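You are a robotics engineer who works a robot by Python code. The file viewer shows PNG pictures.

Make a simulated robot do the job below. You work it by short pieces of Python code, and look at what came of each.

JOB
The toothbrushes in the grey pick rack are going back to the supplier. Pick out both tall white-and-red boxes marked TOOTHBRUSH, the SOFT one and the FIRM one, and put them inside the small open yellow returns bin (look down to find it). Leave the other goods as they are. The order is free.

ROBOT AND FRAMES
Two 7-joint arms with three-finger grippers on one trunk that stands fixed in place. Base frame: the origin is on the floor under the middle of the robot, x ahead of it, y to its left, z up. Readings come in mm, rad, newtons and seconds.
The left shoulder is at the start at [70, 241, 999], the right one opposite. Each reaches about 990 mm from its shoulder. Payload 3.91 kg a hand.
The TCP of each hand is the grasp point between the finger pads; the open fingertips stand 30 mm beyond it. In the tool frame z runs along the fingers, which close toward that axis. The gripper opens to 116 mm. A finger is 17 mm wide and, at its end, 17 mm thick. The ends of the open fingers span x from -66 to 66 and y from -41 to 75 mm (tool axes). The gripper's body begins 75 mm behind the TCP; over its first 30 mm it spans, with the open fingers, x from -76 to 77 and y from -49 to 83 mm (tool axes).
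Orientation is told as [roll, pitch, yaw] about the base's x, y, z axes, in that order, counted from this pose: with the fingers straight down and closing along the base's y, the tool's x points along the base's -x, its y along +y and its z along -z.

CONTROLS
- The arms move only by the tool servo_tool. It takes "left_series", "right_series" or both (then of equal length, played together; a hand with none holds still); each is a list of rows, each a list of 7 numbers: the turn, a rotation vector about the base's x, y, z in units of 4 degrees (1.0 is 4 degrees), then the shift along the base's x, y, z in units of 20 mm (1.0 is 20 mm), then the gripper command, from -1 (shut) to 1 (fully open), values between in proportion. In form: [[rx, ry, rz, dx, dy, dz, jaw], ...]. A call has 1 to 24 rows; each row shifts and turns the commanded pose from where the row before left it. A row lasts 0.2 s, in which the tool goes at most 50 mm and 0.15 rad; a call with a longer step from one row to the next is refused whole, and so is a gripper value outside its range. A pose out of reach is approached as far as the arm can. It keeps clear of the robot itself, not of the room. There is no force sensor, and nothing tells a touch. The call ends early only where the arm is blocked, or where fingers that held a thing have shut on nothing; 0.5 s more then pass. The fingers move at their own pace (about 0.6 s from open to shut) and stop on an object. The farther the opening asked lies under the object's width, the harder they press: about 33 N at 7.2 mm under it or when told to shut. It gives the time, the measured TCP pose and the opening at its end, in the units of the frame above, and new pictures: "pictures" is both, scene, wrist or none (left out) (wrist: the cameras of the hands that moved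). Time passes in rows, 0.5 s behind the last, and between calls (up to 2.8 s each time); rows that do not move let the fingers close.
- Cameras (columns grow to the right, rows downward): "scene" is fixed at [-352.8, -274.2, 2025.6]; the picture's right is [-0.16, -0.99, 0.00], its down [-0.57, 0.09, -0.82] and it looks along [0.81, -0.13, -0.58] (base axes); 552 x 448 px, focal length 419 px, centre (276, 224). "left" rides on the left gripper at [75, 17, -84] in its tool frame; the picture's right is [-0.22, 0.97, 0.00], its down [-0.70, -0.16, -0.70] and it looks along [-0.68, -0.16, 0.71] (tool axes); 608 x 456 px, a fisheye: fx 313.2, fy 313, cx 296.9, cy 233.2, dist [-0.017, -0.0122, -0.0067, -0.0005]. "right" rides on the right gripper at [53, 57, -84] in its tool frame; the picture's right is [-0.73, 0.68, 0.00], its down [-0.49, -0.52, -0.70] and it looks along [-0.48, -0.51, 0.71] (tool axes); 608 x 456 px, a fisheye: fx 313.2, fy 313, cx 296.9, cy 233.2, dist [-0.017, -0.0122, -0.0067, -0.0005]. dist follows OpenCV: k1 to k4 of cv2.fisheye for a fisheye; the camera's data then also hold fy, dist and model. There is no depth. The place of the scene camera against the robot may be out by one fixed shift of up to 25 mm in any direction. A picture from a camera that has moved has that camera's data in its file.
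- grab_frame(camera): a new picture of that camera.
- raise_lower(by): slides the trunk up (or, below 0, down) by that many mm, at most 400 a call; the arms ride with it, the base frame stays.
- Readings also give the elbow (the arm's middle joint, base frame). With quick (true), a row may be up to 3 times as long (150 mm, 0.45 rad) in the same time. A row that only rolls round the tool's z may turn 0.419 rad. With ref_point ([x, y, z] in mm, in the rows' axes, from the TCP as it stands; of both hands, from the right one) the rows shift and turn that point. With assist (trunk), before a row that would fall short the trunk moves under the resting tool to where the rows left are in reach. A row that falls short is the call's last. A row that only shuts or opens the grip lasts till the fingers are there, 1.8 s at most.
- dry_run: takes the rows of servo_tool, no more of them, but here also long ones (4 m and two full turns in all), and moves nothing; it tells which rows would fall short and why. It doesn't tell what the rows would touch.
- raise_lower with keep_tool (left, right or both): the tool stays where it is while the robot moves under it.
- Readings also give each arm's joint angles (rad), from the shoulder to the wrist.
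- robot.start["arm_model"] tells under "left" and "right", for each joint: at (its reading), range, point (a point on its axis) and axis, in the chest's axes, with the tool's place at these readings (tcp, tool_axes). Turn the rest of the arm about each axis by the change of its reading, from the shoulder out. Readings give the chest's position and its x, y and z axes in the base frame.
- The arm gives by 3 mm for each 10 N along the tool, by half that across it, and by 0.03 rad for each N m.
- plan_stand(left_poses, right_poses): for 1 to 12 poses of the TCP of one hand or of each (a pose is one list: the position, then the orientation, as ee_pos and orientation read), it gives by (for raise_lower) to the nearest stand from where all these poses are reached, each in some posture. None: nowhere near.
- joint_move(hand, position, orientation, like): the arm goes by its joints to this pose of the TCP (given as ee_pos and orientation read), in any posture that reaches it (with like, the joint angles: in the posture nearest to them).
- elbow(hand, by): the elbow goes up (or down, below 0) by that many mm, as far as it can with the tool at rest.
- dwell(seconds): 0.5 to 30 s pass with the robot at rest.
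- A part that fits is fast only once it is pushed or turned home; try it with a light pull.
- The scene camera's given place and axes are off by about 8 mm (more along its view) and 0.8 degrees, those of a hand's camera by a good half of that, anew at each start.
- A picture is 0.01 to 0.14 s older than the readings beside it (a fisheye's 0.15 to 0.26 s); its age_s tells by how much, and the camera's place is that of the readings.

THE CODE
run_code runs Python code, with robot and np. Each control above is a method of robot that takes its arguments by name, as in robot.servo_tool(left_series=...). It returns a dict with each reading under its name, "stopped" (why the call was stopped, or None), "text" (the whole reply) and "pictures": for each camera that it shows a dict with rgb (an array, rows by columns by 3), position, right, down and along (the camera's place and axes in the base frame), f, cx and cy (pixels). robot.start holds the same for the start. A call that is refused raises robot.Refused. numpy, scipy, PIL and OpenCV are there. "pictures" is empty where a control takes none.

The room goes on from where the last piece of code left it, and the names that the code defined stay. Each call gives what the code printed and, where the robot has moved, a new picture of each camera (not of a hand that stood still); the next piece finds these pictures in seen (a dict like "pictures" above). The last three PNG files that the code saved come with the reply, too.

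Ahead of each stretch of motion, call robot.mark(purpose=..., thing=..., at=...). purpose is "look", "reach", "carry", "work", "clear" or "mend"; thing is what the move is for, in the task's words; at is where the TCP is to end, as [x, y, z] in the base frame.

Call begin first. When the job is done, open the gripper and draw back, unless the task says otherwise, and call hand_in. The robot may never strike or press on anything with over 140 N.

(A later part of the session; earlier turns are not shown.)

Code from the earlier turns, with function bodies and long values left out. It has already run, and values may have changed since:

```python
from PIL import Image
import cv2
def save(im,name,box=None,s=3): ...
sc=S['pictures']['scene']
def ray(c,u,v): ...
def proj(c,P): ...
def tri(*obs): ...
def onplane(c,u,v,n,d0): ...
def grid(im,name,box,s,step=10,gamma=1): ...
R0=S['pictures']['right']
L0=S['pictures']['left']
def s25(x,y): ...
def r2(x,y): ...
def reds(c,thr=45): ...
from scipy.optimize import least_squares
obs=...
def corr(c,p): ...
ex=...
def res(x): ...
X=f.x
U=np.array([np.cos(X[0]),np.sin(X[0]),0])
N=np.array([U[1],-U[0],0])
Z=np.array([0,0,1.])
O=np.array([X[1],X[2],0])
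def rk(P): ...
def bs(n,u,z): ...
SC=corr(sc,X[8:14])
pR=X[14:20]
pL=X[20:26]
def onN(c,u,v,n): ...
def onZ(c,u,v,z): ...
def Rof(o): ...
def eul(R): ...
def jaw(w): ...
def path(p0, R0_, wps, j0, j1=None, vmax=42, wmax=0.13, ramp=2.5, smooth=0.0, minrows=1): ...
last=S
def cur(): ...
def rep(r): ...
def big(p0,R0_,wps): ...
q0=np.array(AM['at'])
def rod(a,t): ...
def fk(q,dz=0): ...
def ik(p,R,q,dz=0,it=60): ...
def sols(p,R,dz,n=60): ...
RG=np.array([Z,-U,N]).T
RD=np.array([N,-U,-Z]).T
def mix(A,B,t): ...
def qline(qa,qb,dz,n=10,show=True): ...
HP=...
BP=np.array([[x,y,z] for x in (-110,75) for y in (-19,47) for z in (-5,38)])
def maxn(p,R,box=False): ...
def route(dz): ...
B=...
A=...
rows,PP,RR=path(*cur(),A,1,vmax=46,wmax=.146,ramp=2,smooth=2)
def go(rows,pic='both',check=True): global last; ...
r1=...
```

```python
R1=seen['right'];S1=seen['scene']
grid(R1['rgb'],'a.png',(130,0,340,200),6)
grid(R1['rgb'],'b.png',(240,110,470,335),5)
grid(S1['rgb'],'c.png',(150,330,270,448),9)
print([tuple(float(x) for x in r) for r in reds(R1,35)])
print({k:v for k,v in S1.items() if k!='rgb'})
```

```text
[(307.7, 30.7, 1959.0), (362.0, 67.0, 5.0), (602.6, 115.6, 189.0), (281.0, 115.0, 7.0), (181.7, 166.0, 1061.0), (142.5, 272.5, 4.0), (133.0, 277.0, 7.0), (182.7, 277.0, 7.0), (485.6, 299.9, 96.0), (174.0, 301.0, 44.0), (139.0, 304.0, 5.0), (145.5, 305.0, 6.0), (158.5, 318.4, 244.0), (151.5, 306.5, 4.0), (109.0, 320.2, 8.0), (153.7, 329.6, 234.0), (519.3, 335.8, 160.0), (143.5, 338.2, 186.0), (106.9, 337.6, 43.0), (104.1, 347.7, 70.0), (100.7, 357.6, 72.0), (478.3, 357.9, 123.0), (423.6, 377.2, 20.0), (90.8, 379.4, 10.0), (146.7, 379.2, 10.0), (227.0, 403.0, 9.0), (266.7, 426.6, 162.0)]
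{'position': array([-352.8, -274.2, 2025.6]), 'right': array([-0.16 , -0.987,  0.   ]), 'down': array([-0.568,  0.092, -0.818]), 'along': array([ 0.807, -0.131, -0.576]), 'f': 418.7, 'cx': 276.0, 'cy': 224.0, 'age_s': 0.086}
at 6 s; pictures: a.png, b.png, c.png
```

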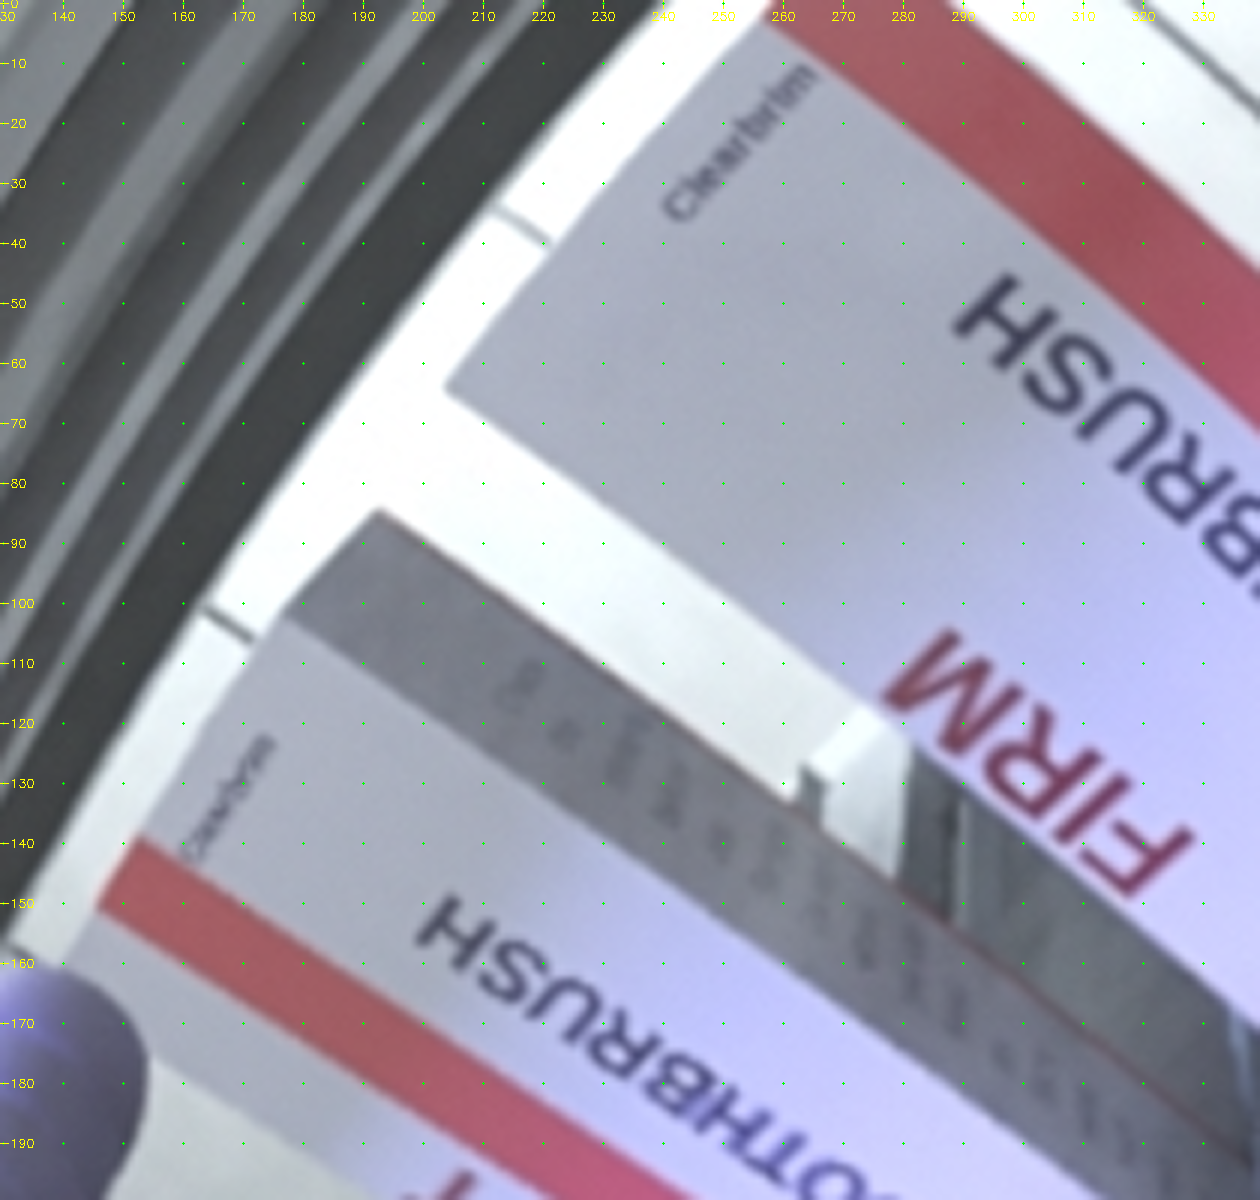

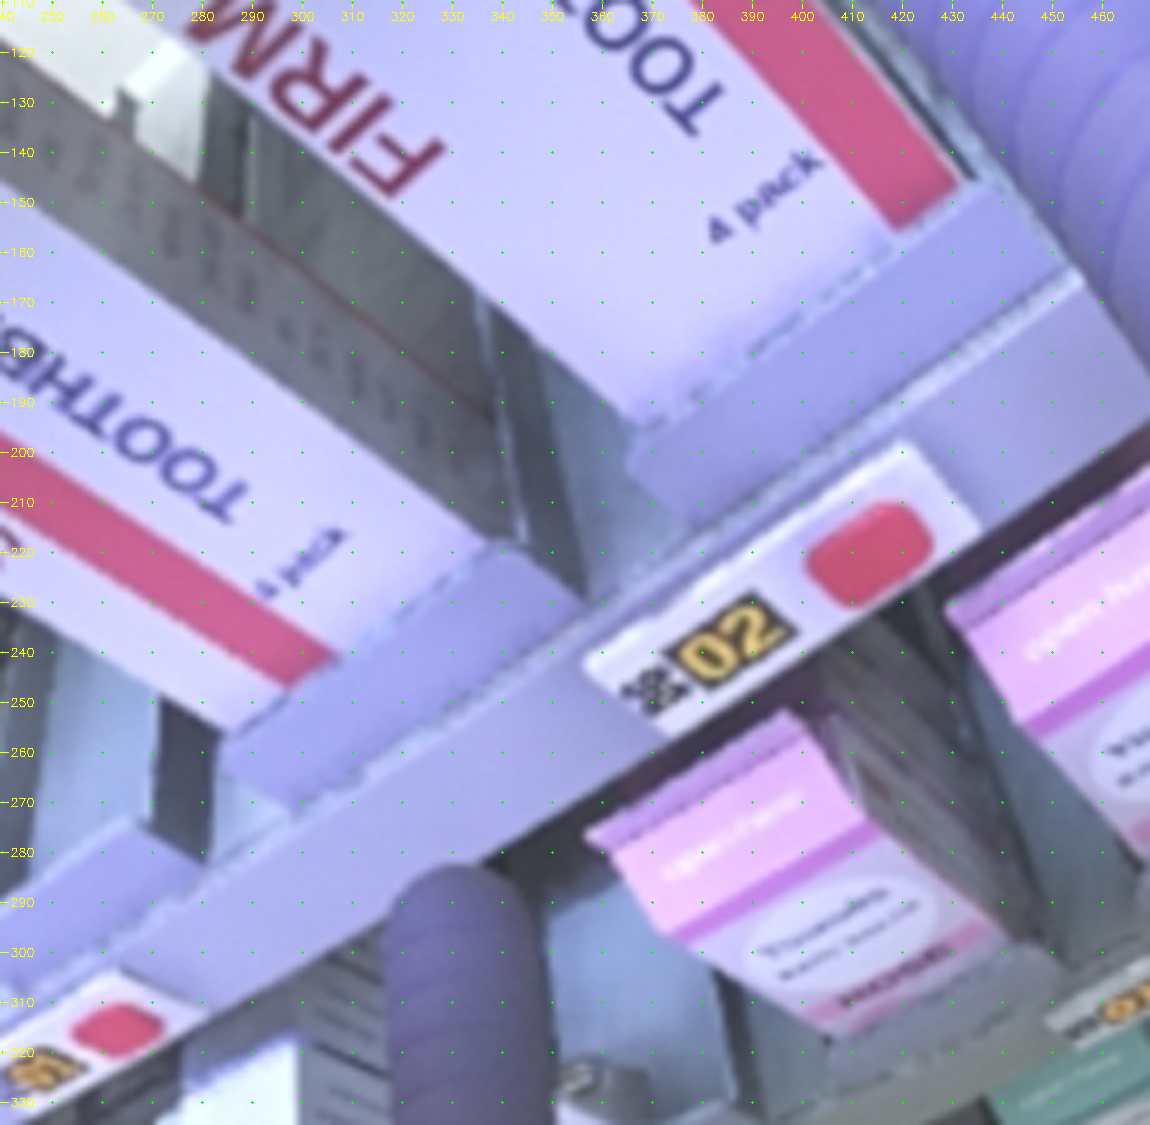

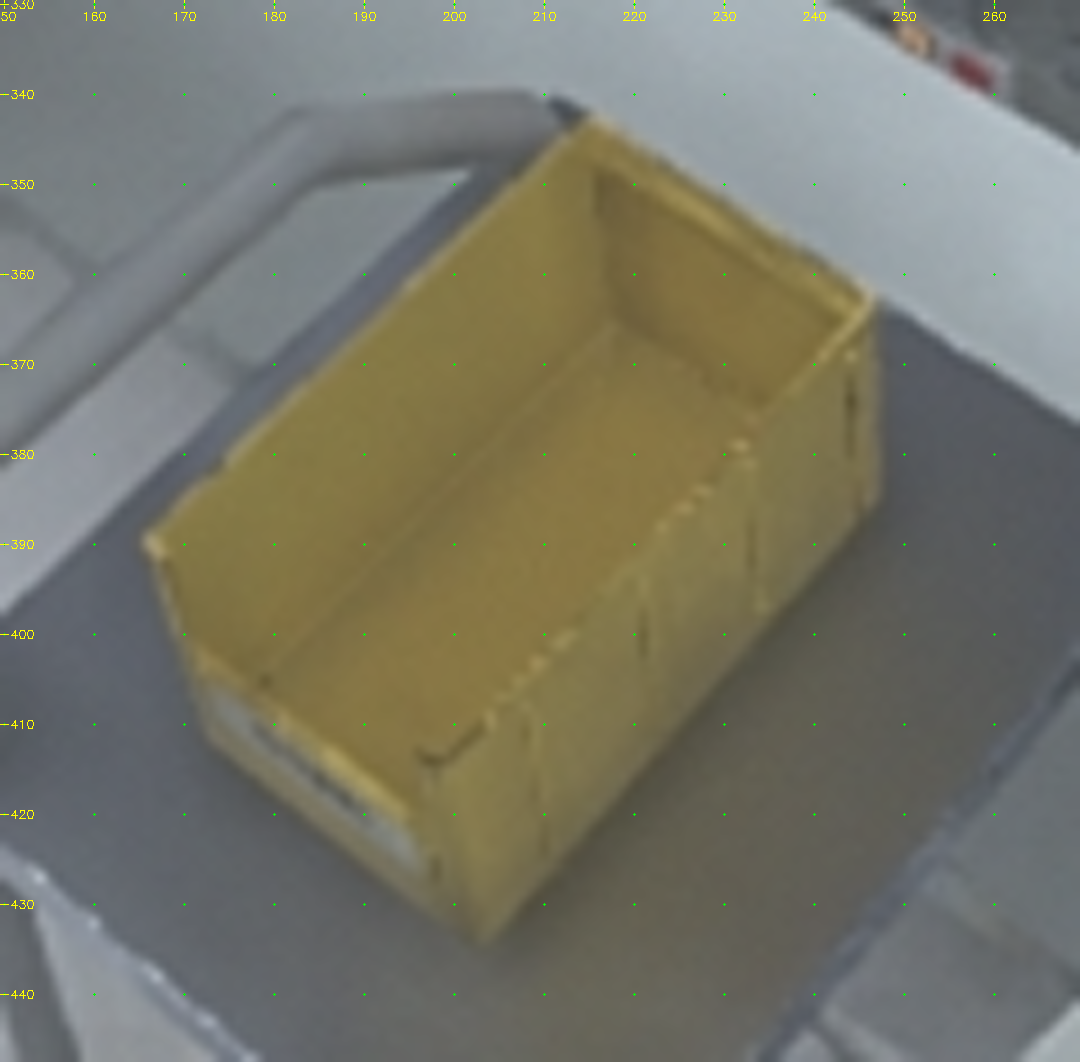

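```python
cams={'s':sc,'r':R0,'l':L0,'r1':R1}
obs['s'][(0,3)]=(257.3,337.3)
obs['r1']={(3,5):(413.3,220.5),(3,4):(263,315.5),(2,5):(485.6,299.9)}
ex.update({'F_TL':[('r1',203.5,64),('s',393.5,136.3)],'S_TR':[('r1',176.7,101.3),('s',378.5,132.3)],'S_TRb':[('r1',192.7,84),('s',386.3,126.7)],
'Sst_TR':[('r1',152.3,138.3),('s',362.8,128.4)],'Sst_TL':[('r1',145.3,150.5),('s',357.6,127.2)],'Fst_TL':[('r1',255.7,3),('s',417.8,142.2)],
'Fst_BL':[('r1',419,156.3),('s',404.5,208)],'F_BR':[('r1',431.7,146.5),('s',410.3,209.5)],'Sst_BL':[('r1',297,247.5),('s',350.4,191)],'Sst_BR':[('r1',307.5,240.5),('s',355.2,192.3)],
'lipS_BR':[('r1',357,230),('s',369.7,205)],
'binRRt':[('l',47.5,115.5),('r',242,51.5),('s',246.7,362.3)],'binRLt':[('r',333,47.5),('s',215.3,342.3)],'binRLin':[('r',322.5,35),('s',217.7,365.5)],
'binFlipL':[('s',171.5,402.5),('l',131,29.5)],'binFlipR':[('s',195.7,420.5),('l',85,16)]})
def bundle():
    global X,SC,pR,pL,PTS
    def res(x):
        yaw,px,py,sp=x[:4]; zs=x[4:8]; u=np.array([np.cos(yaw),np.sin(yaw),0]); r=[];C={}
        for k in cams:
            i='srl'.index(k[0]);p=x[8+6*i:14+6*i]; c=corr(cams[k],p); C[k]=c
            for (ro,co),uv in obs.get(k,{}).items():
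                r+=list((proj(c,np.array([px,py,zs[ro]])+u*sp*(5-co))-uv)/.6)
            if len(k)==1: r+=list(p[:3]/(12 if k=='s' else 3))+list(p[3:]/(.5 if k=='s' else .3))
        for j,(k,v) in enumerate(ex.items()):
            for cn,a,b in v: r+=list((proj(C[cn],x[26+3*j:29+3*j])-(a,b))/1.)
        return np.array(r)
    x0=np.r_[X[:26],np.concatenate([tri(*[(cams[a],b,c) for a,b,c in v])[0] for v in ex.values()])]
    f=least_squares(res,x0); X=f.x
    sd=np.sqrt(np.diag(np.linalg.inv(f.jac.T@f.jac)))
    print(np.degrees(X[0]),rk([X[1],X[2],0]),X[3:8]);print(X[8:26].reshape(3,6));print(np.abs(f.fun).max(),np.sqrt((f.fun**2).mean()))
    PTS={k:X[26+3*j:29+3*j] for j,k in enumerate(ex)}
    for j,k in enumerate(ex): print(k,rk(PTS[k]).round(1),sd[26+3*j:29+3*j].round(1))
    SC=corr(sc,X[8:14]); pR=X[14:20]; pL=X[20:26]
bundle()
C1=corr(R1,pR)
nf=np.mean([rk(PTS[k])[0] for k in ('F_TL','S_TR','Sst_TR','Sst_TL','Fst_TL','Fst_BL','F_BR','Sst_BL','Sst_BR')]);print('nf',nf)
for nm,uv in {'F left top':(203.5,64),'F left mid':(281.5,123.5),'F left bot':(367,194.5),'F right top':(288,0),'F right bot':(431.7,146.5),'S right top':(176.7,101.3),'S right bot':(336,218.5),'S left bot':(284.5,255.5),'S left top':(160,179.5)}.items(): print(nm,onN(C1,*uv,nf).round(1),onN(R1,*uv,nf).round(1))
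us=onN(C1,176.7,101.3,nf)[1]
for uv in ((192.7,84),(279,146),(338,193)): print('back',rk(onplane(C1,*uv,U,O@U+us)))
```

```text
44.86451235540753 [-4.878 -2.468  0.   ] [ 199.82   802.556 1090.13  1290.011 1490.494]
[[ -7.965 -10.287  -6.918   0.418  -0.134   0.129]
 [ -0.927  -6.443   1.291   0.308   0.293   0.214]
 [  1.629  -3.433   0.006   0.233  -0.06    0.331]]
2.1475211303203166 0.40913234817124544
binFLt [-363.7  484.4  839.2] [2.5 2.6 5. ]
binFRt [-362.3  346.7  841.5] [2.7 2.7 4.7]
binRRt [-130.8  341.8  835.3] [2.1 2.  4.6]
binFRb [-358.5  344.4  713.3] [2.9 2.8 5.6]
binFLb [-360.6  486.6  712.8] [2.8 2.7 6. ]
binRRin [-136.5  346.6  718.9] [2.3 3.  6.9]
cartRR [-60.9 241.3 709.9] [2.7 2.9 6.9]
F_TL [   7.1   12.4 1689.3] [5.1 2.8 1.7]
S_TR [   9.4   46.8 1689.4] [5.4 2.2 1.7]
S_TRb [  48.1   46.1 1689.4] [5.8 2.7 1.7]
Sst_TR [   9.    83.7 1689.8] [5.5 1.8 1.7]
Sst_TL [   8.4   96.5 1689.6] [5.5 1.6 1.7]
Fst_TL [   7.   -39.3 1689.2] [4.  3.3 1.7]
Fst_BL [   4.8  -40.  1532.6] [8.8 7.1 8.1]
F_BR [   5.8  -52.6 1532. ] [7.  6.3 6.8]
Sst_BL [   8.5   96.9 1530.3] [11.1  2.3  6.7]
Sst_BR [  10.    84.7 1528.7] [12.4  2.9  7.6]
lipS_BR [   0.2   40.2 1513.5] [14.6  5.1 11.4]
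binRLt [-129.7  489.6  835. ] [3.1 1.8 8.1]
binRLin [-136.9  482.1  717.2] [3.3 2.1 8.8]
binFlipL [-361.9  474.4  777.8] [2.7 2.6 5.4]
binFlipR [-366.7  357.   795.4] [2.8 2.7 5. ]
nf 7.754540402017637
F left top [   7.8   12.5 1689.3] [   7.8   18.4 1686.9]
F left mid [   7.8   13.4 1622.1] [   7.8   19.3 1617.6]
F left bot [   7.8   12.9 1531.5] [   7.8   18.9 1524.3]
F right top [   7.8  -53.  1676.1] [   7.8  -49.1 1673.2]
F right bot [   7.8  -52.5 1530.5] [   7.8  -48.5 1523.6]
S right top [   7.8   45.8 1689.3] [   7.8   52.8 1686.8]
S right bot [   7.8   47.7 1531. ] [   7.8   54.9 1523.6]
S left bot [   7.8  112.4 1532.4] [   7.8  122.1 1524.7]
S left top [   7.8  112.7 1666.6] [   7.8  122.4 1663.4]
back [  47.737   45.769 1689.374]
back [  49.058   45.769 1598.408]
back [  48.31    45.769 1524.096]
at 6 s; pictures: none, as the robot has not moved
```

```python
grid(R0['rgb'],'a.png',(390,60,608,340),4)
grid(R1['rgb'],'b.png',(0,145,180,420),4)
grid(R1['rgb'],'c.png',(290,270,390,456),6)
```

```text
at 6 s; pictures: a.png, b.png, c.png
```

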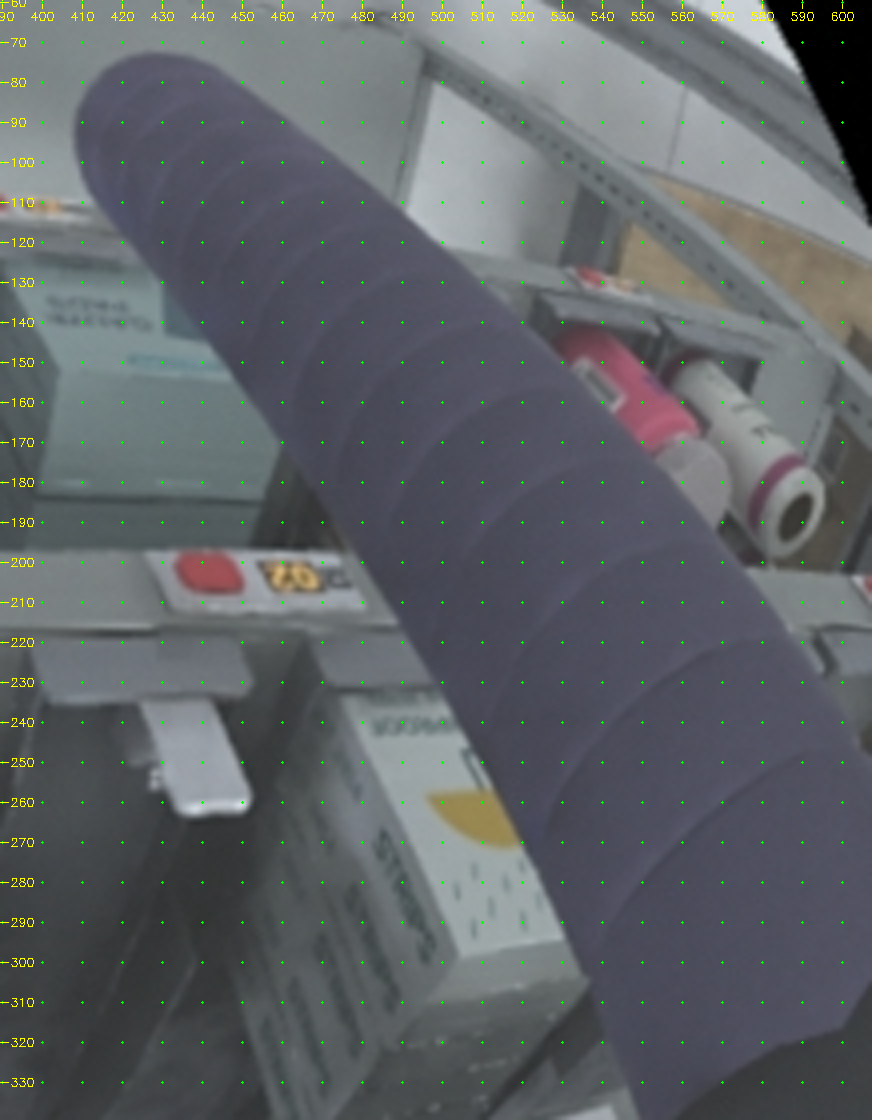

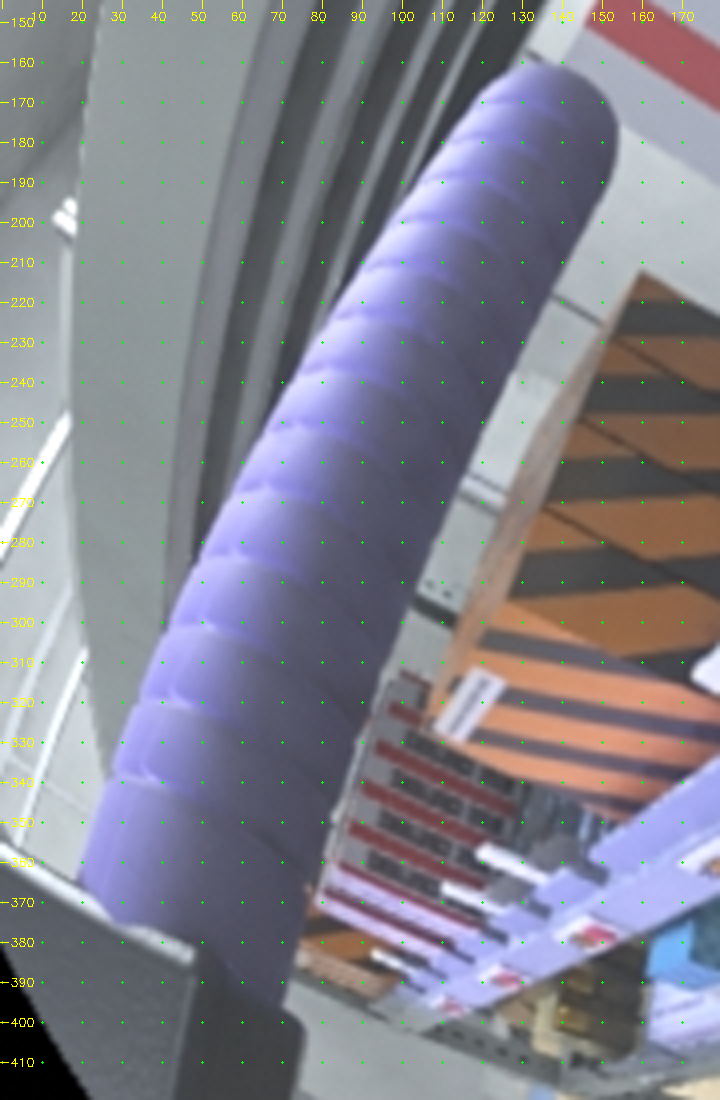

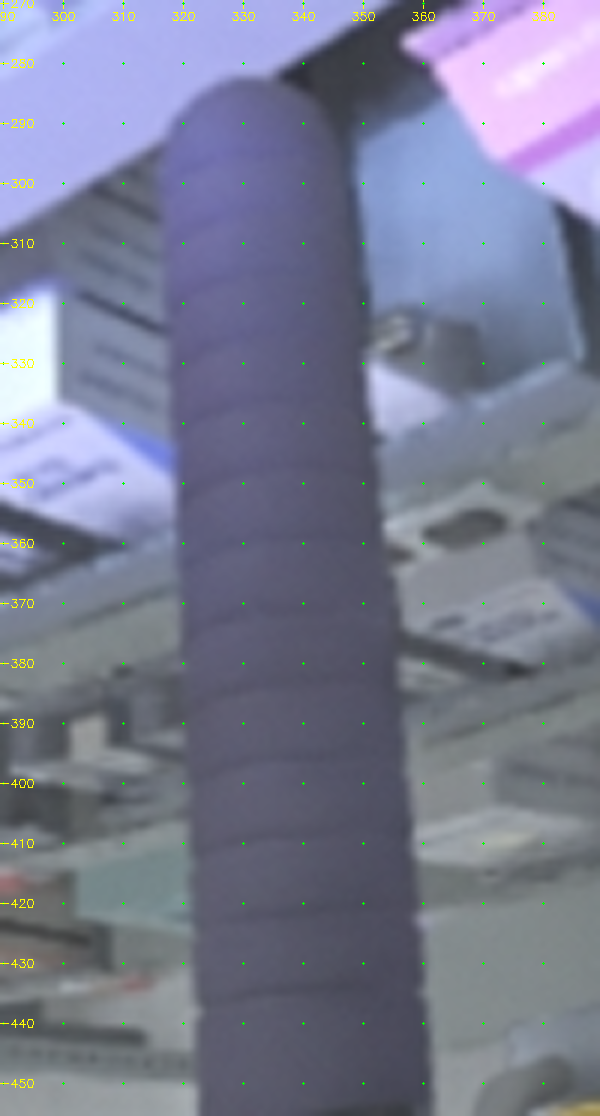

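```python
sil={90:[(408,93),(412,81),(420,74.5),(430,72.5),(442,75.5),(470,96),(490,112),(530,150),(560,183),(577,203),(600,238),(412,107),(430,130),(460,171),(486,210),(500,233),(520,270),(531,293),(547,333)],
330:[(136,160.3),(146,163.5),(152,170),(154,179),(151,190),(137.5,217),(125,240),(114,265),(102,296),(91,323),(79,360),(121,168),(110,182),(83,222),(68,247),(50,283),(40.5,302),(27,338),(20,363)],
210:[(331,282.3),(322,286),(317,293),(342,286.5),(316.5,310),(318.7,345),(320,372),(321.5,418),(322.5,445),(350.5,335),(352.5,351),(355.5,372),(358.3,412),(361,445)]}
pt,Rt=cur()
CT=dict(R1);CT['position']=Rt.T@(R1['position']-pt)
for k in ('right','down','along'):CT[k]=Rt.T@R1[k]
print(CT['position'])
def fres(p,rad=8.5,zt=21.5,rc=66.5):
    c=corr(CT,p);r=[]
    zz=np.linspace(-90,zt,300)
    for a,l in sil.items():
        ax=np.c_[np.full(300,rc*np.cos(np.radians(a))),np.full(300,rc*np.sin(np.radians(a))),zz]
        for uv in l:
            o,d=ray(c,*uv); r.append(np.linalg.norm(np.cross(ax-o,d),axis=1).min()-rad)
    return np.array(r)
print(fres(np.zeros(6)).round(1));print(fres(pR).round(1))
f=least_squares(lambda x:np.r_[fres(x)/.3,x[:3]/4,x[3:]/.4],np.zeros(6),diff_step=None);print(f.x,fres(f.x).round(1))
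f2=least_squares(lambda x:np.r_[fres(x[:6],*x[6:])/.3,x[:3]/4,x[3:6]/.4,(x[6:]-[8.5,21.5,66.5])/1.],np.r_[np.zeros(6),8.5,21.5,66.5]);print(f2.x,np.abs(f2.fun).max())
```

```text
[ 52.859  56.034 -83.516]
[-0.6 -3.2 -4.6 -4.1 -2.4 -2.1 -1.9 -2.  -1.9 -1.7 -1.8  1.6  1.7  1.7
  1.6  1.5  1.4  1.3  1.4 -4.2 -7.9 -4.5 -1.7 -0.4 -0.1 -0.4 -0.2  0.1
 -0.1 -0.1 -0.9 -0.6 -0.4 -0.4 -0.6 -0.4 -0.6 -0.8 -7.3 -2.1  0.8 -3.8
  1.5  1.1  1.   1.   0.9 -2.1 -1.9 -1.4 -1.7 -1.5]
[-0.3  0.4  0.9  1.2  1.5  1.5  1.6  1.4  1.4  1.6  1.4 -1.1 -1.1 -0.9
 -1.  -1.  -1.  -1.  -0.9  0.6 -1.2 -2.6 -3.6 -3.4 -3.  -3.4 -3.2 -2.9
 -3.1 -3.1  2.5  2.8  3.   3.   2.8  3.   2.8  2.6 -1.5 -0.5  0.8 -2.
  1.4  1.2  1.1  1.3  1.3 -1.7 -1.5 -1.1 -1.5 -1.5]
[ 0.277 -7.703  6.054  0.225  0.423  0.05 ] [ 0.   0.1  0.  -0.1 -0.2 -0.1 -0.  -0.2 -0.1  0.  -0.1 -0.2 -0.2 -0.
 -0.1 -0.2 -0.2 -0.2 -0.1 -0.   0.1  0.1 -0.1 -0.5 -0.1 -0.5 -0.3 -0.
 -0.3 -0.3 -0.5 -0.3 -0.1  0.  -0.2  0.  -0.2 -0.4  0.1 -0.1 -0.2  0.
 -0.  -0.3 -0.4 -0.2 -0.2 -0.5 -0.3  0.1 -0.3 -0.2]
[ 0.548 -6.931  4.632  0.254  0.316  0.065  8.34  21.01  66.938] 1.7327554279978379
at 6 s; pictures: none, as the robot has not moved
```

```python
def bundle(szt=3,show=None):
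    global X,SC,pR,pL,PTS,ZT
    def res(x):
        yaw,px,py,sp=x[:4]; zs=x[4:8]; u=np.array([np.cos(yaw),np.sin(yaw),0]); r=[];C={}
        for k in cams:
            i='srl'.index(k[0]);p=x[8+6*i:14+6*i]; c=corr(cams[k],p); C[k]=c
            for (ro,co),uv in obs.get(k,{}).items():
                r+=list((proj(c,np.array([px,py,zs[ro]])+u*sp*(5-co))-uv)/.8)
            if len(k)==1: r+=list(p[:3]/(12 if k=='s' else 4))+list(p[3:]/(.5 if k=='s' else .3))
        for j,(k,v) in enumerate(ex.items()):
            for cn,a,b in v: r+=list((proj(C[cn],x[26+3*j:29+3*j])-(a,b))/1.)
        r+=list(fres(x[14:20],8.4,x[-1])/.5)+[(x[-1]-21.5)/szt]
        return np.array(r)
    x0=np.r_[X[:26],np.concatenate([tri(*[(cams[a],b,c) for a,b,c in v])[0] for v in ex.values()]),20]
    f=least_squares(res,x0); X=f.x;ZT=X[-1]
    sd=np.sqrt(np.diag(np.linalg.inv(f.jac.T@f.jac)))
    print(np.degrees(X[0]),rk([X[1],X[2],0]),X[3:8],'zt',ZT);print(X[8:26].reshape(3,6));print(np.abs(f.fun).max(),f.cost)
    PTS={k:X[26+3*j:29+3*j] for j,k in enumerate(ex)}
    for j,k in enumerate(ex):
        if show is None or k.startswith(show): print(k,rk(PTS[k]).round(1),sd[26+3*j:29+3*j].round(1))
    SC=corr(sc,X[8:14]); pR=X[14:20]; pL=X[20:26]
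for szt in (10,1):
    bundle(szt,('F_','S_','binF','binR'))
    C1=corr(R1,pR)
    nf=np.mean([rk(PTS[k])[0] for k in ('F_TL','S_TR','Sst_TR','Sst_TL','Fst_TL')]);print('nf',nf)
    for nm,uv in {'F left top':(203.5,64),'F left bot':(367,194.5),'F right top':(288,0),'F right bot':(431.7,146.5),'S right top':(176.7,101.3),'S right bot':(336,218.5),'S left bot':(284.5,255.5),'S left top':(160,179.5)}.items(): print(nm,onN(C1,*uv,nf).round(1))
```

```text
44.982549548171896 [-0.992 -1.787  0.   ] [ 200.236  798.208 1086.374 1286.591 1487.12 ] zt 20.837171774738238
[[-5.193 -9.104 -4.332  0.433 -0.227  0.049]
 [ 0.48  -6.953  5.414  0.298  0.354  0.114]
 [ 1.888 -4.851  2.908  0.221  0.039  0.222]]
1.7381335429417188 15.646078668923447
binFLt [-361.7  485.   835. ] [2.3 2.5 4.6]
binFRt [-359.9  347.1  837.4] [2.5 2.7 4.3]
binRRt [-127.9  342.8  831. ] [1.6 2.  4.1]
binFRb [-356.1  344.9  708.9] [2.7 2.8 5.2]
binFLb [-358.5  487.3  708.3] [2.6 2.6 5.6]
binRRin [-133.5  347.6  714.3] [1.9 3.  6.6]
F_TL [  10.8   13.5 1686.5] [5.  2.5 0.7]
S_TR [  13.    47.9 1686.5] [5.4 2.  0.8]
S_TRb [  51.9   47.3 1686.5] [5.8 2.5 0.9]
F_BR [   9.7  -51.9 1528.9] [6.9 6.2 6.6]
binRLt [-127.   490.9  830.6] [2.7 1.7 7.9]
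binRLin [-134.2  483.4  712.8] [2.9 2.  8.5]
binFlipL [-359.8  475.1  773.4] [2.4 2.6 5.1]
binFlipR [-364.4  357.5  791.2] [2.5 2.7 4.6]
nf 11.820110005429413
F left top [  11.8   13.8 1686.5]
F left bot [  11.8   13.9 1528.1]
F right top [  11.8  -51.9 1673.4]
F right bot [  11.8  -51.8 1527.2]
S right top [  11.8   47.2 1686.4]
S right bot [  11.8   48.8 1527.5]
S left bot [  11.8  113.8 1528.8]
S left top [  11.8  114.4 1663.5]
45.00252468664837 [-0.697 -1.828  0.   ] [ 200.278  797.79  1086.007 1286.287 1487.058] zt 21.175684672923737
[[-4.976 -9.266 -4.519  0.424 -0.234  0.039]
 [ 0.448 -7.198  5.643  0.284  0.367  0.107]
 [ 1.911 -5.02   3.065  0.226  0.049  0.217]]
1.7995789238893134 15.755939965304329
binFLt [-361.7  485.   834.6] [2.3 2.5 4.5]
binFRt [-359.9  347.   837. ] [2.5 2.7 4.2]
binRRt [-127.7  342.8  830.6] [1.6 2.  4. ]
binFRb [-356.1  344.8  708.4] [2.7 2.8 5.1]
binFLb [-358.5  487.3  707.9] [2.6 2.6 5.5]
binRRin [-133.4  347.6  713.8] [1.9 3.  6.5]
F_TL [  11.1   13.5 1686.5] [4.9 2.4 0.7]
S_TR [  13.3   48.  1686.5] [5.3 1.9 0.8]
S_TRb [  52.2   47.4 1686.5] [5.7 2.4 0.9]
F_BR [  10.2  -51.9 1528.7] [6.8 6.2 6.6]
binRLt [-126.9  491.   830.2] [2.7 1.7 7.8]
binRLin [-134.1  483.5  712.2] [2.9 2.  8.4]
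binFlipL [-359.8  475.1  773. ] [2.4 2.6 5. ]
binFlipR [-364.4  357.4  790.8] [2.5 2.7 4.5]
nf 12.166401667859294
F left top [  12.2   13.9 1686.5]
F left bot [  12.2   13.9 1528. ]
F right top [  12.2  -51.9 1673.4]
F right bot [  12.2  -51.8 1527.2]
S right top [  12.2   47.3 1686.4]
S right bot [  12.2   48.8 1527.5]
S left bot [  12.2  113.9 1528.7]
S left top [  12.2  114.4 1663.4]
at 6 s; pictures: none, as the robot has not moved
```

```python
robot.mark(purpose='reach',thing='FIRM toothbrush box',at=[float(x) for x in bs(15,-4.5,1608)])
rows,PP,RR=path(*cur(),[(bs(-35,-4.5,1608),RG)],1,vmax=25,ramp=2)
r2_=go(rows)
```

```text
stopped None t 7.5 tcp [ 380.  -622.1 1606. ] rack [ -35.204   -5.294 1606.   ] w 116.0
axes(N,U,Z)
 [[ 0.001  0.002  1.   ]
 [ 0.002 -1.     0.002]
 [ 1.     0.002 -0.001]]
q [2.698, 0.934, 1.918, 1.203, -0.103, 2.033, -0.436] elbow [-257.51   -85.928 1225.3  ] chest [2.5, -1.9, 998.3]
at 8 s; pictures: scene, right
```

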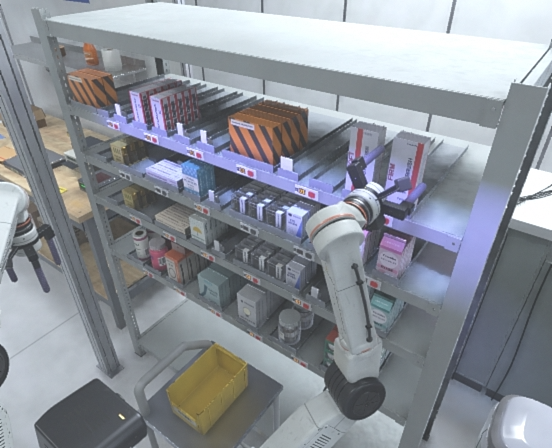

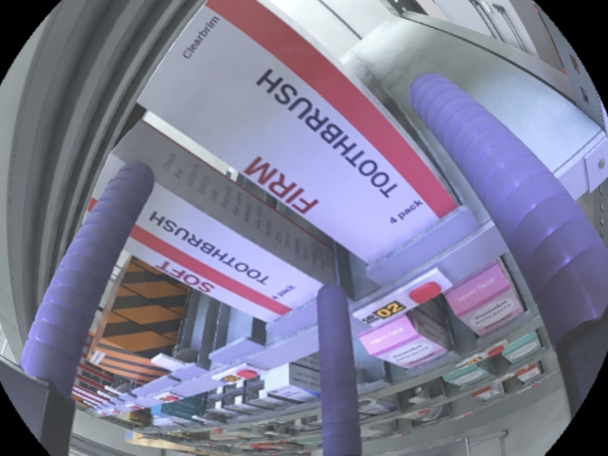

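```python
R2=robot.grab_frame(camera='right')['pictures']['right']
C1=corr(R1,pR);C2=corr(R2,pR)
def projv(c,P):
    q=P-c['position'];x,y,z=q@c['right'],q@c['down'],q@c['along']
    if c.get('model')!='fisheye': return c['cx']+c['f']*x/z,c['cy']+c['f']*y/z
    r=np.hypot(x,y);t=np.arctan2(r,z);k=c['dist'];td=t*(1+k[0]*t**2+k[1]*t**4+k[2]*t**6+k[3]*t**8)
    return c['cx']+c['f']*td*x/r,c['cy']+c['fy']*td*y/r
def rect(c,n,u0,u1,z0,z1,s=3):
    uu,zz=np.meshgrid(np.arange(u0,u1,-1/s),np.arange(z1,z0,-1/s))
    a,b=projv(c,O+N*n+uu[...,None]*U+zz[...,None]*Z)
    return cv2.remap(c['rgb'],a.astype(np.float32),b.astype(np.float32),cv2.INTER_CUBIC)
def hp(a):
    g=a[...,1].astype(np.float32);return cv2.GaussianBlur(g,(0,0),1.5)-cv2.GaussianBlur(g,(0,0),12)
for n in range(2,26,2):
    a=hp(rect(C1,n,18,-56,1530,1675));b=hp(rect(C2,n,18,-56,1530,1675))
    m=cv2.matchTemplate(a,b[15:-15,15:-15],cv2.TM_CCOEFF_NORMED);print(n,m.max().round(3),(np.array(np.unravel_index(m.argmax(),m.shape))-15)/3)
Image.fromarray(np.hstack([rect(C1,12,140,-80,1470,1780),rect(C2,12,140,-80,1470,1780)])).save('a.png')
grid(R2['rgb'],'b.png',(70,0,480,340),3,20)
```

```text
2 0.601 [-0.333 -2.   ]
4 0.681 [-0.667 -1.667]
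6 0.753 [-1.    -1.333]
8 0.823 [-1.333 -1.   ]
10 0.889 [-1.667 -0.667]
12 0.943 [-1.667 -0.333]
14 0.973 [-2.  0.]
16 0.986 [-2.333  0.333]
18 0.978 [-2.667  0.667]
20 0.959 [-3.     0.667]
22 0.938 [-3.  1.]
24 0.902 [-3.333  1.333]
at 8 s; pictures: a.png, b.png
```

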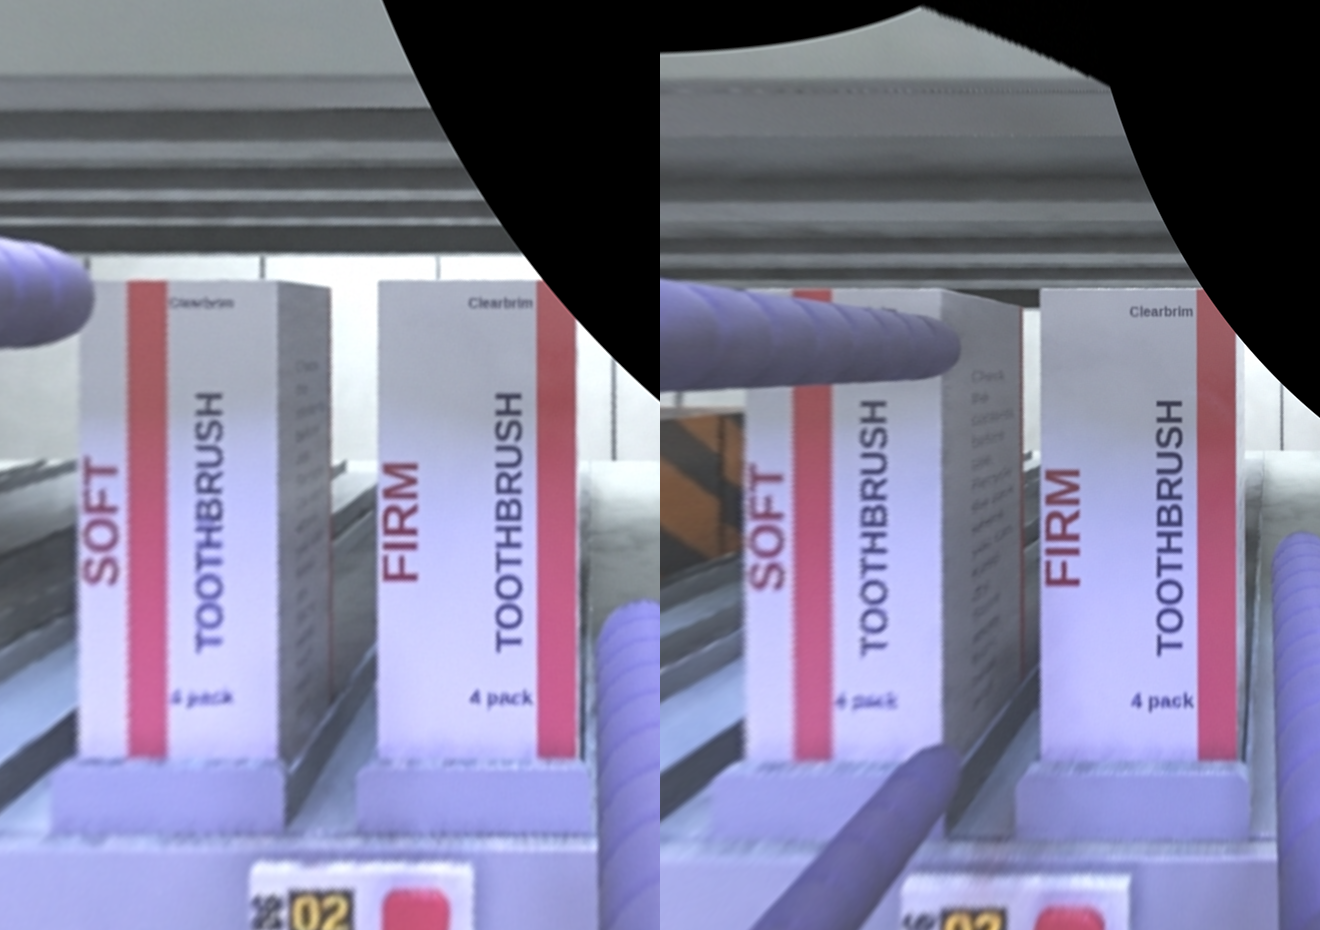

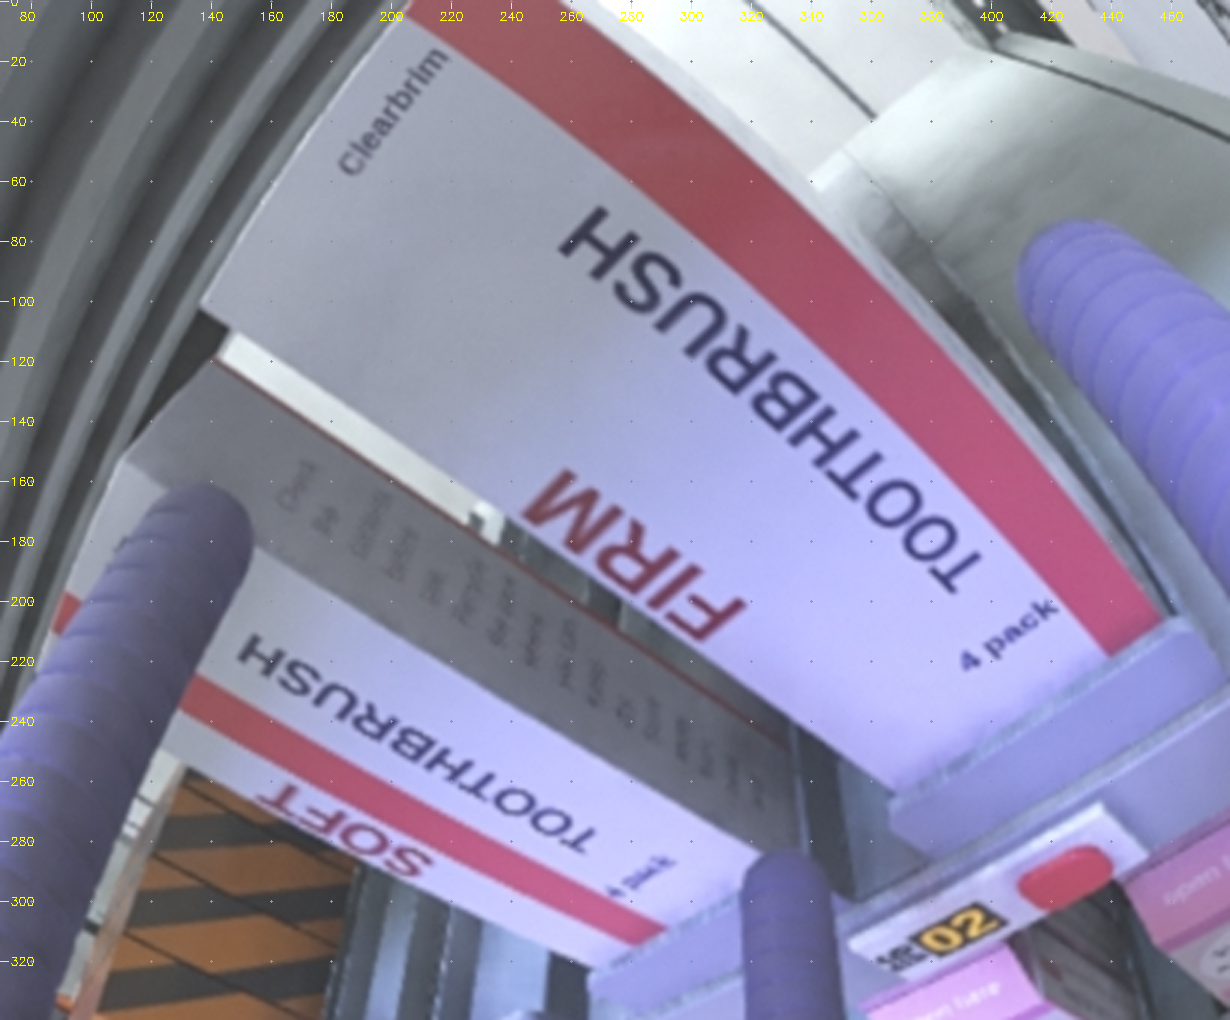

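```python
nf=16
for nm,uv in {'F left top':(136.3,100.3),'F left bot':(368.5,255.5),'F right bot':(457,205),'F right top':(255,0),'S right':(109.5,153.5),'S right bot':(320,284),'S left':(266,322),'S left mid':(132,255),'lip top':(400,244)}.items(): print(nm,onN(C2,*uv,nf).round(1))
us=onN(C2,109.5,153.5,nf)[1]
for uv in ((141.5,118.5),(331,247)): print('back',rk(onplane(C2,*uv,U,O@U+us)))
print(rk(C2['position']))
```

```text
F left top [  16.    15.2 1684.8]
F left bot [  16.    10.5 1529.2]
F right bot [  16.   -52.  1523.6]
F right top [  16.   -51.1 1669.6]
S right [  16.    50.9 1684.5]
S right bot [  16.    51.2 1530.3]
S left [  16.   117.7 1523.8]
S left mid [  16.   118.1 1642.1]
lip top [  16.    -9.4 1522.7]
back [  59.294   50.882 1684.229]
back [  60.417   50.882 1514.419]
[-110.128  -62.724 1659.583]
at 8 s; pictures: none, as the robot has not moved
```

```python
rows,PP,RR=path(*cur(),[(bs(20,-3.8,1607),RG)],1,vmax=18,ramp=1.5)
JG=jaw(86)
r3=go(rows+[[0,0,0,0,0,0,JG]])
```

```text
stopped None t 10.1 tcp [ 421.  -659.3 1607. ] rack [  20.091   -2.601 1607.   ] w 91.1
axes(N,U,Z)
 [[-0.    -0.001  1.   ]
 [-0.001 -1.    -0.001]
 [ 1.    -0.001  0.   ]]
q [2.632, 0.904, 1.957, 1.066, -0.056, 1.857, -0.38] elbow [-252.208  -69.452 1224.2  ] chest [3.2, -2.4, 999.5]
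at 10 s; pictures: scene, right
```

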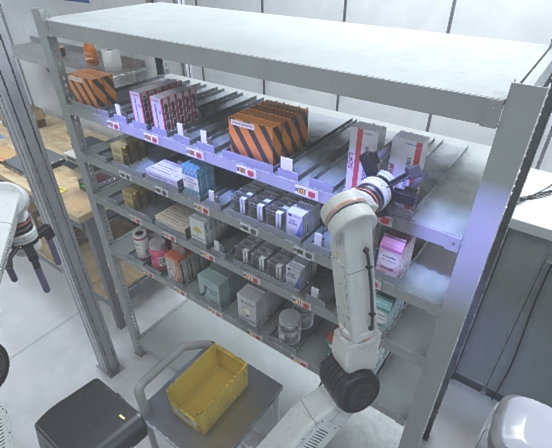

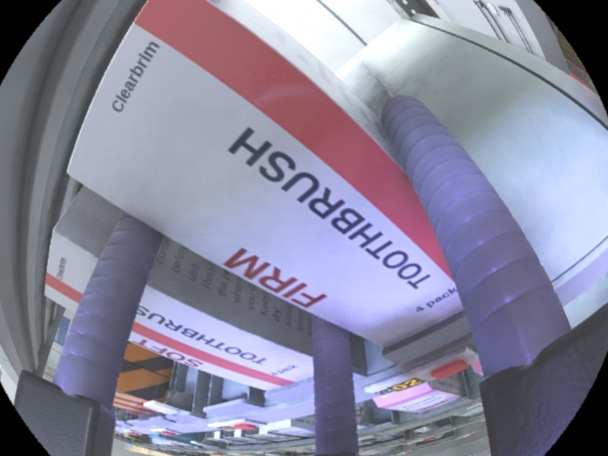

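```python
R3=seen['right']
robot.mark(purpose='carry',thing='FIRM toothbrush box',at=[float(x) for x in bs(-238,430,757)])
p,R=cur();r=rk(p)
rows,PP,RR=path(p,R,[(bs(r[0]+1,r[1],r[2]+39),RG),(bs(-25,r[1],r[2]+40),RG),(bs(-90,r[1],r[2]+36),RG)],JG,vmax=18,ramp=2,smooth=.5)
print([rk(p).round() for p in PP])
r4=go(rows)
```

```text
[array([  20.,   -3., 1607.]), array([  20.,   -3., 1611.]), array([  21.,   -3., 1624.]), array([  20.,   -3., 1640.]), array([  10.,   -3., 1646.]), array([  -7.,   -3., 1647.]), array([ -23.,   -3., 1647.]), array([ -40.,   -3., 1646.]), array([ -57.,   -3., 1645.]), array([ -73.,   -3., 1644.]), array([ -86.,   -3., 1643.]), array([ -90.,   -3., 1643.])]
stopped None t 12.8 tcp [ 341.7 -578.9 1643.9] rack [ -92.834   -1.835 1643.9  ] w 91.1
axes(N,U,Z)
 [[ 0.001 -0.002  1.   ]
 [-0.002 -1.    -0.002]
 [ 1.    -0.002 -0.001]]
q [2.81, 0.824, 1.864, 1.121, -0.147, 2.131, -0.499] elbow [-291.735  -76.598 1262.7  ] chest [3.0, -1.9, 999.8]
at 13 s; pictures: scene, right
```

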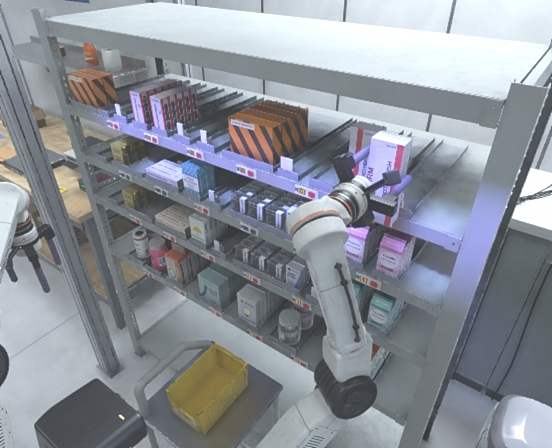

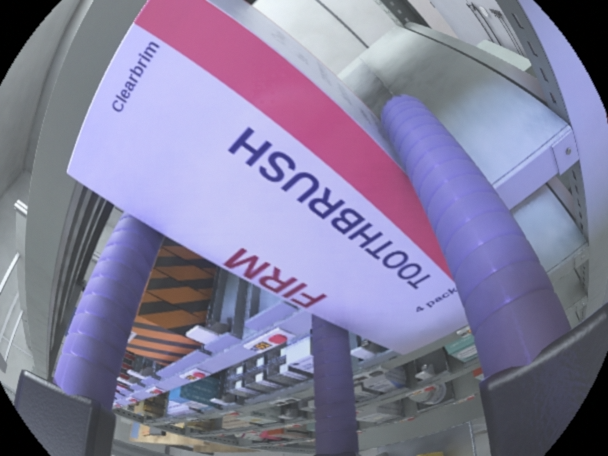

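```python
R4=seen['right'];S4=seen['scene']
CTc=corr(CT,pR)
for nm,uv in {'TL':(67,173),'stripeTL':(134,22),'BL':(402,354),'B':(466,326),'R':(410,180),'R2':(207,0)}.items(): print(nm,onplane(CTc,*uv,[0,0,1],-4).round(1))
print('back',onplane(CTc,310,52,[0,1,0],47.5),onplane(CTc,246,0,[0,1,0],47.5))
def over(img,c,r,name,box,s):
    p,R=np.array(r['right_ee_pos']),Rof(r['right_orientation'])
    x0,y0,x1,y1=box;a=(255*(img[y0:y1,x0:x1]/255.)**.7).astype(np.uint8);I=cv2.resize(a,None,fx=s,fy=s,interpolation=cv2.INTER_CUBIC)
    for nm,h in {'cam':(53,57,-84),'tcp':(0,0,0),'b75':(0,0,-75),'b105':(0,0,-105),'b170':(0,0,-170),'y83':(0,83,-75),'x77':(72,-41,-75)}.items():
        u,v=(proj(c,p+R@np.array(h))-[x0,y0]+.5)*s;cv2.circle(I,(int(u),int(v)),3,(255,0,0),-1);cv2.putText(I,nm,(int(u)+4,int(v)),0,.45,(255,255,0),1)
    Image.fromarray(I).save(name)
over(S4['rgb'],SC,r4,'a.png',(300,120,430,240),9)
over(S1['rgb'],SC,r1,'b.png',(300,140,430,260),9)
grid(S4['rgb'],'c.png',(0,180,90,300),9,gamma=.7)
```

```text
TL [ 79.3 -23.   -4. ]
stripeTL [79.6 31.4 -4. ]
BL [-107.4  -23.1   -4. ]
B [-110.5   18.7   -4. ]
R [-2.7 44.7 -4. ]
R2 [67.4 44.9 -4. ]
back [38.594 47.5   16.539] [62.84  47.5   18.725]
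at 13 s; pictures: a.png, b.png, c.png
```

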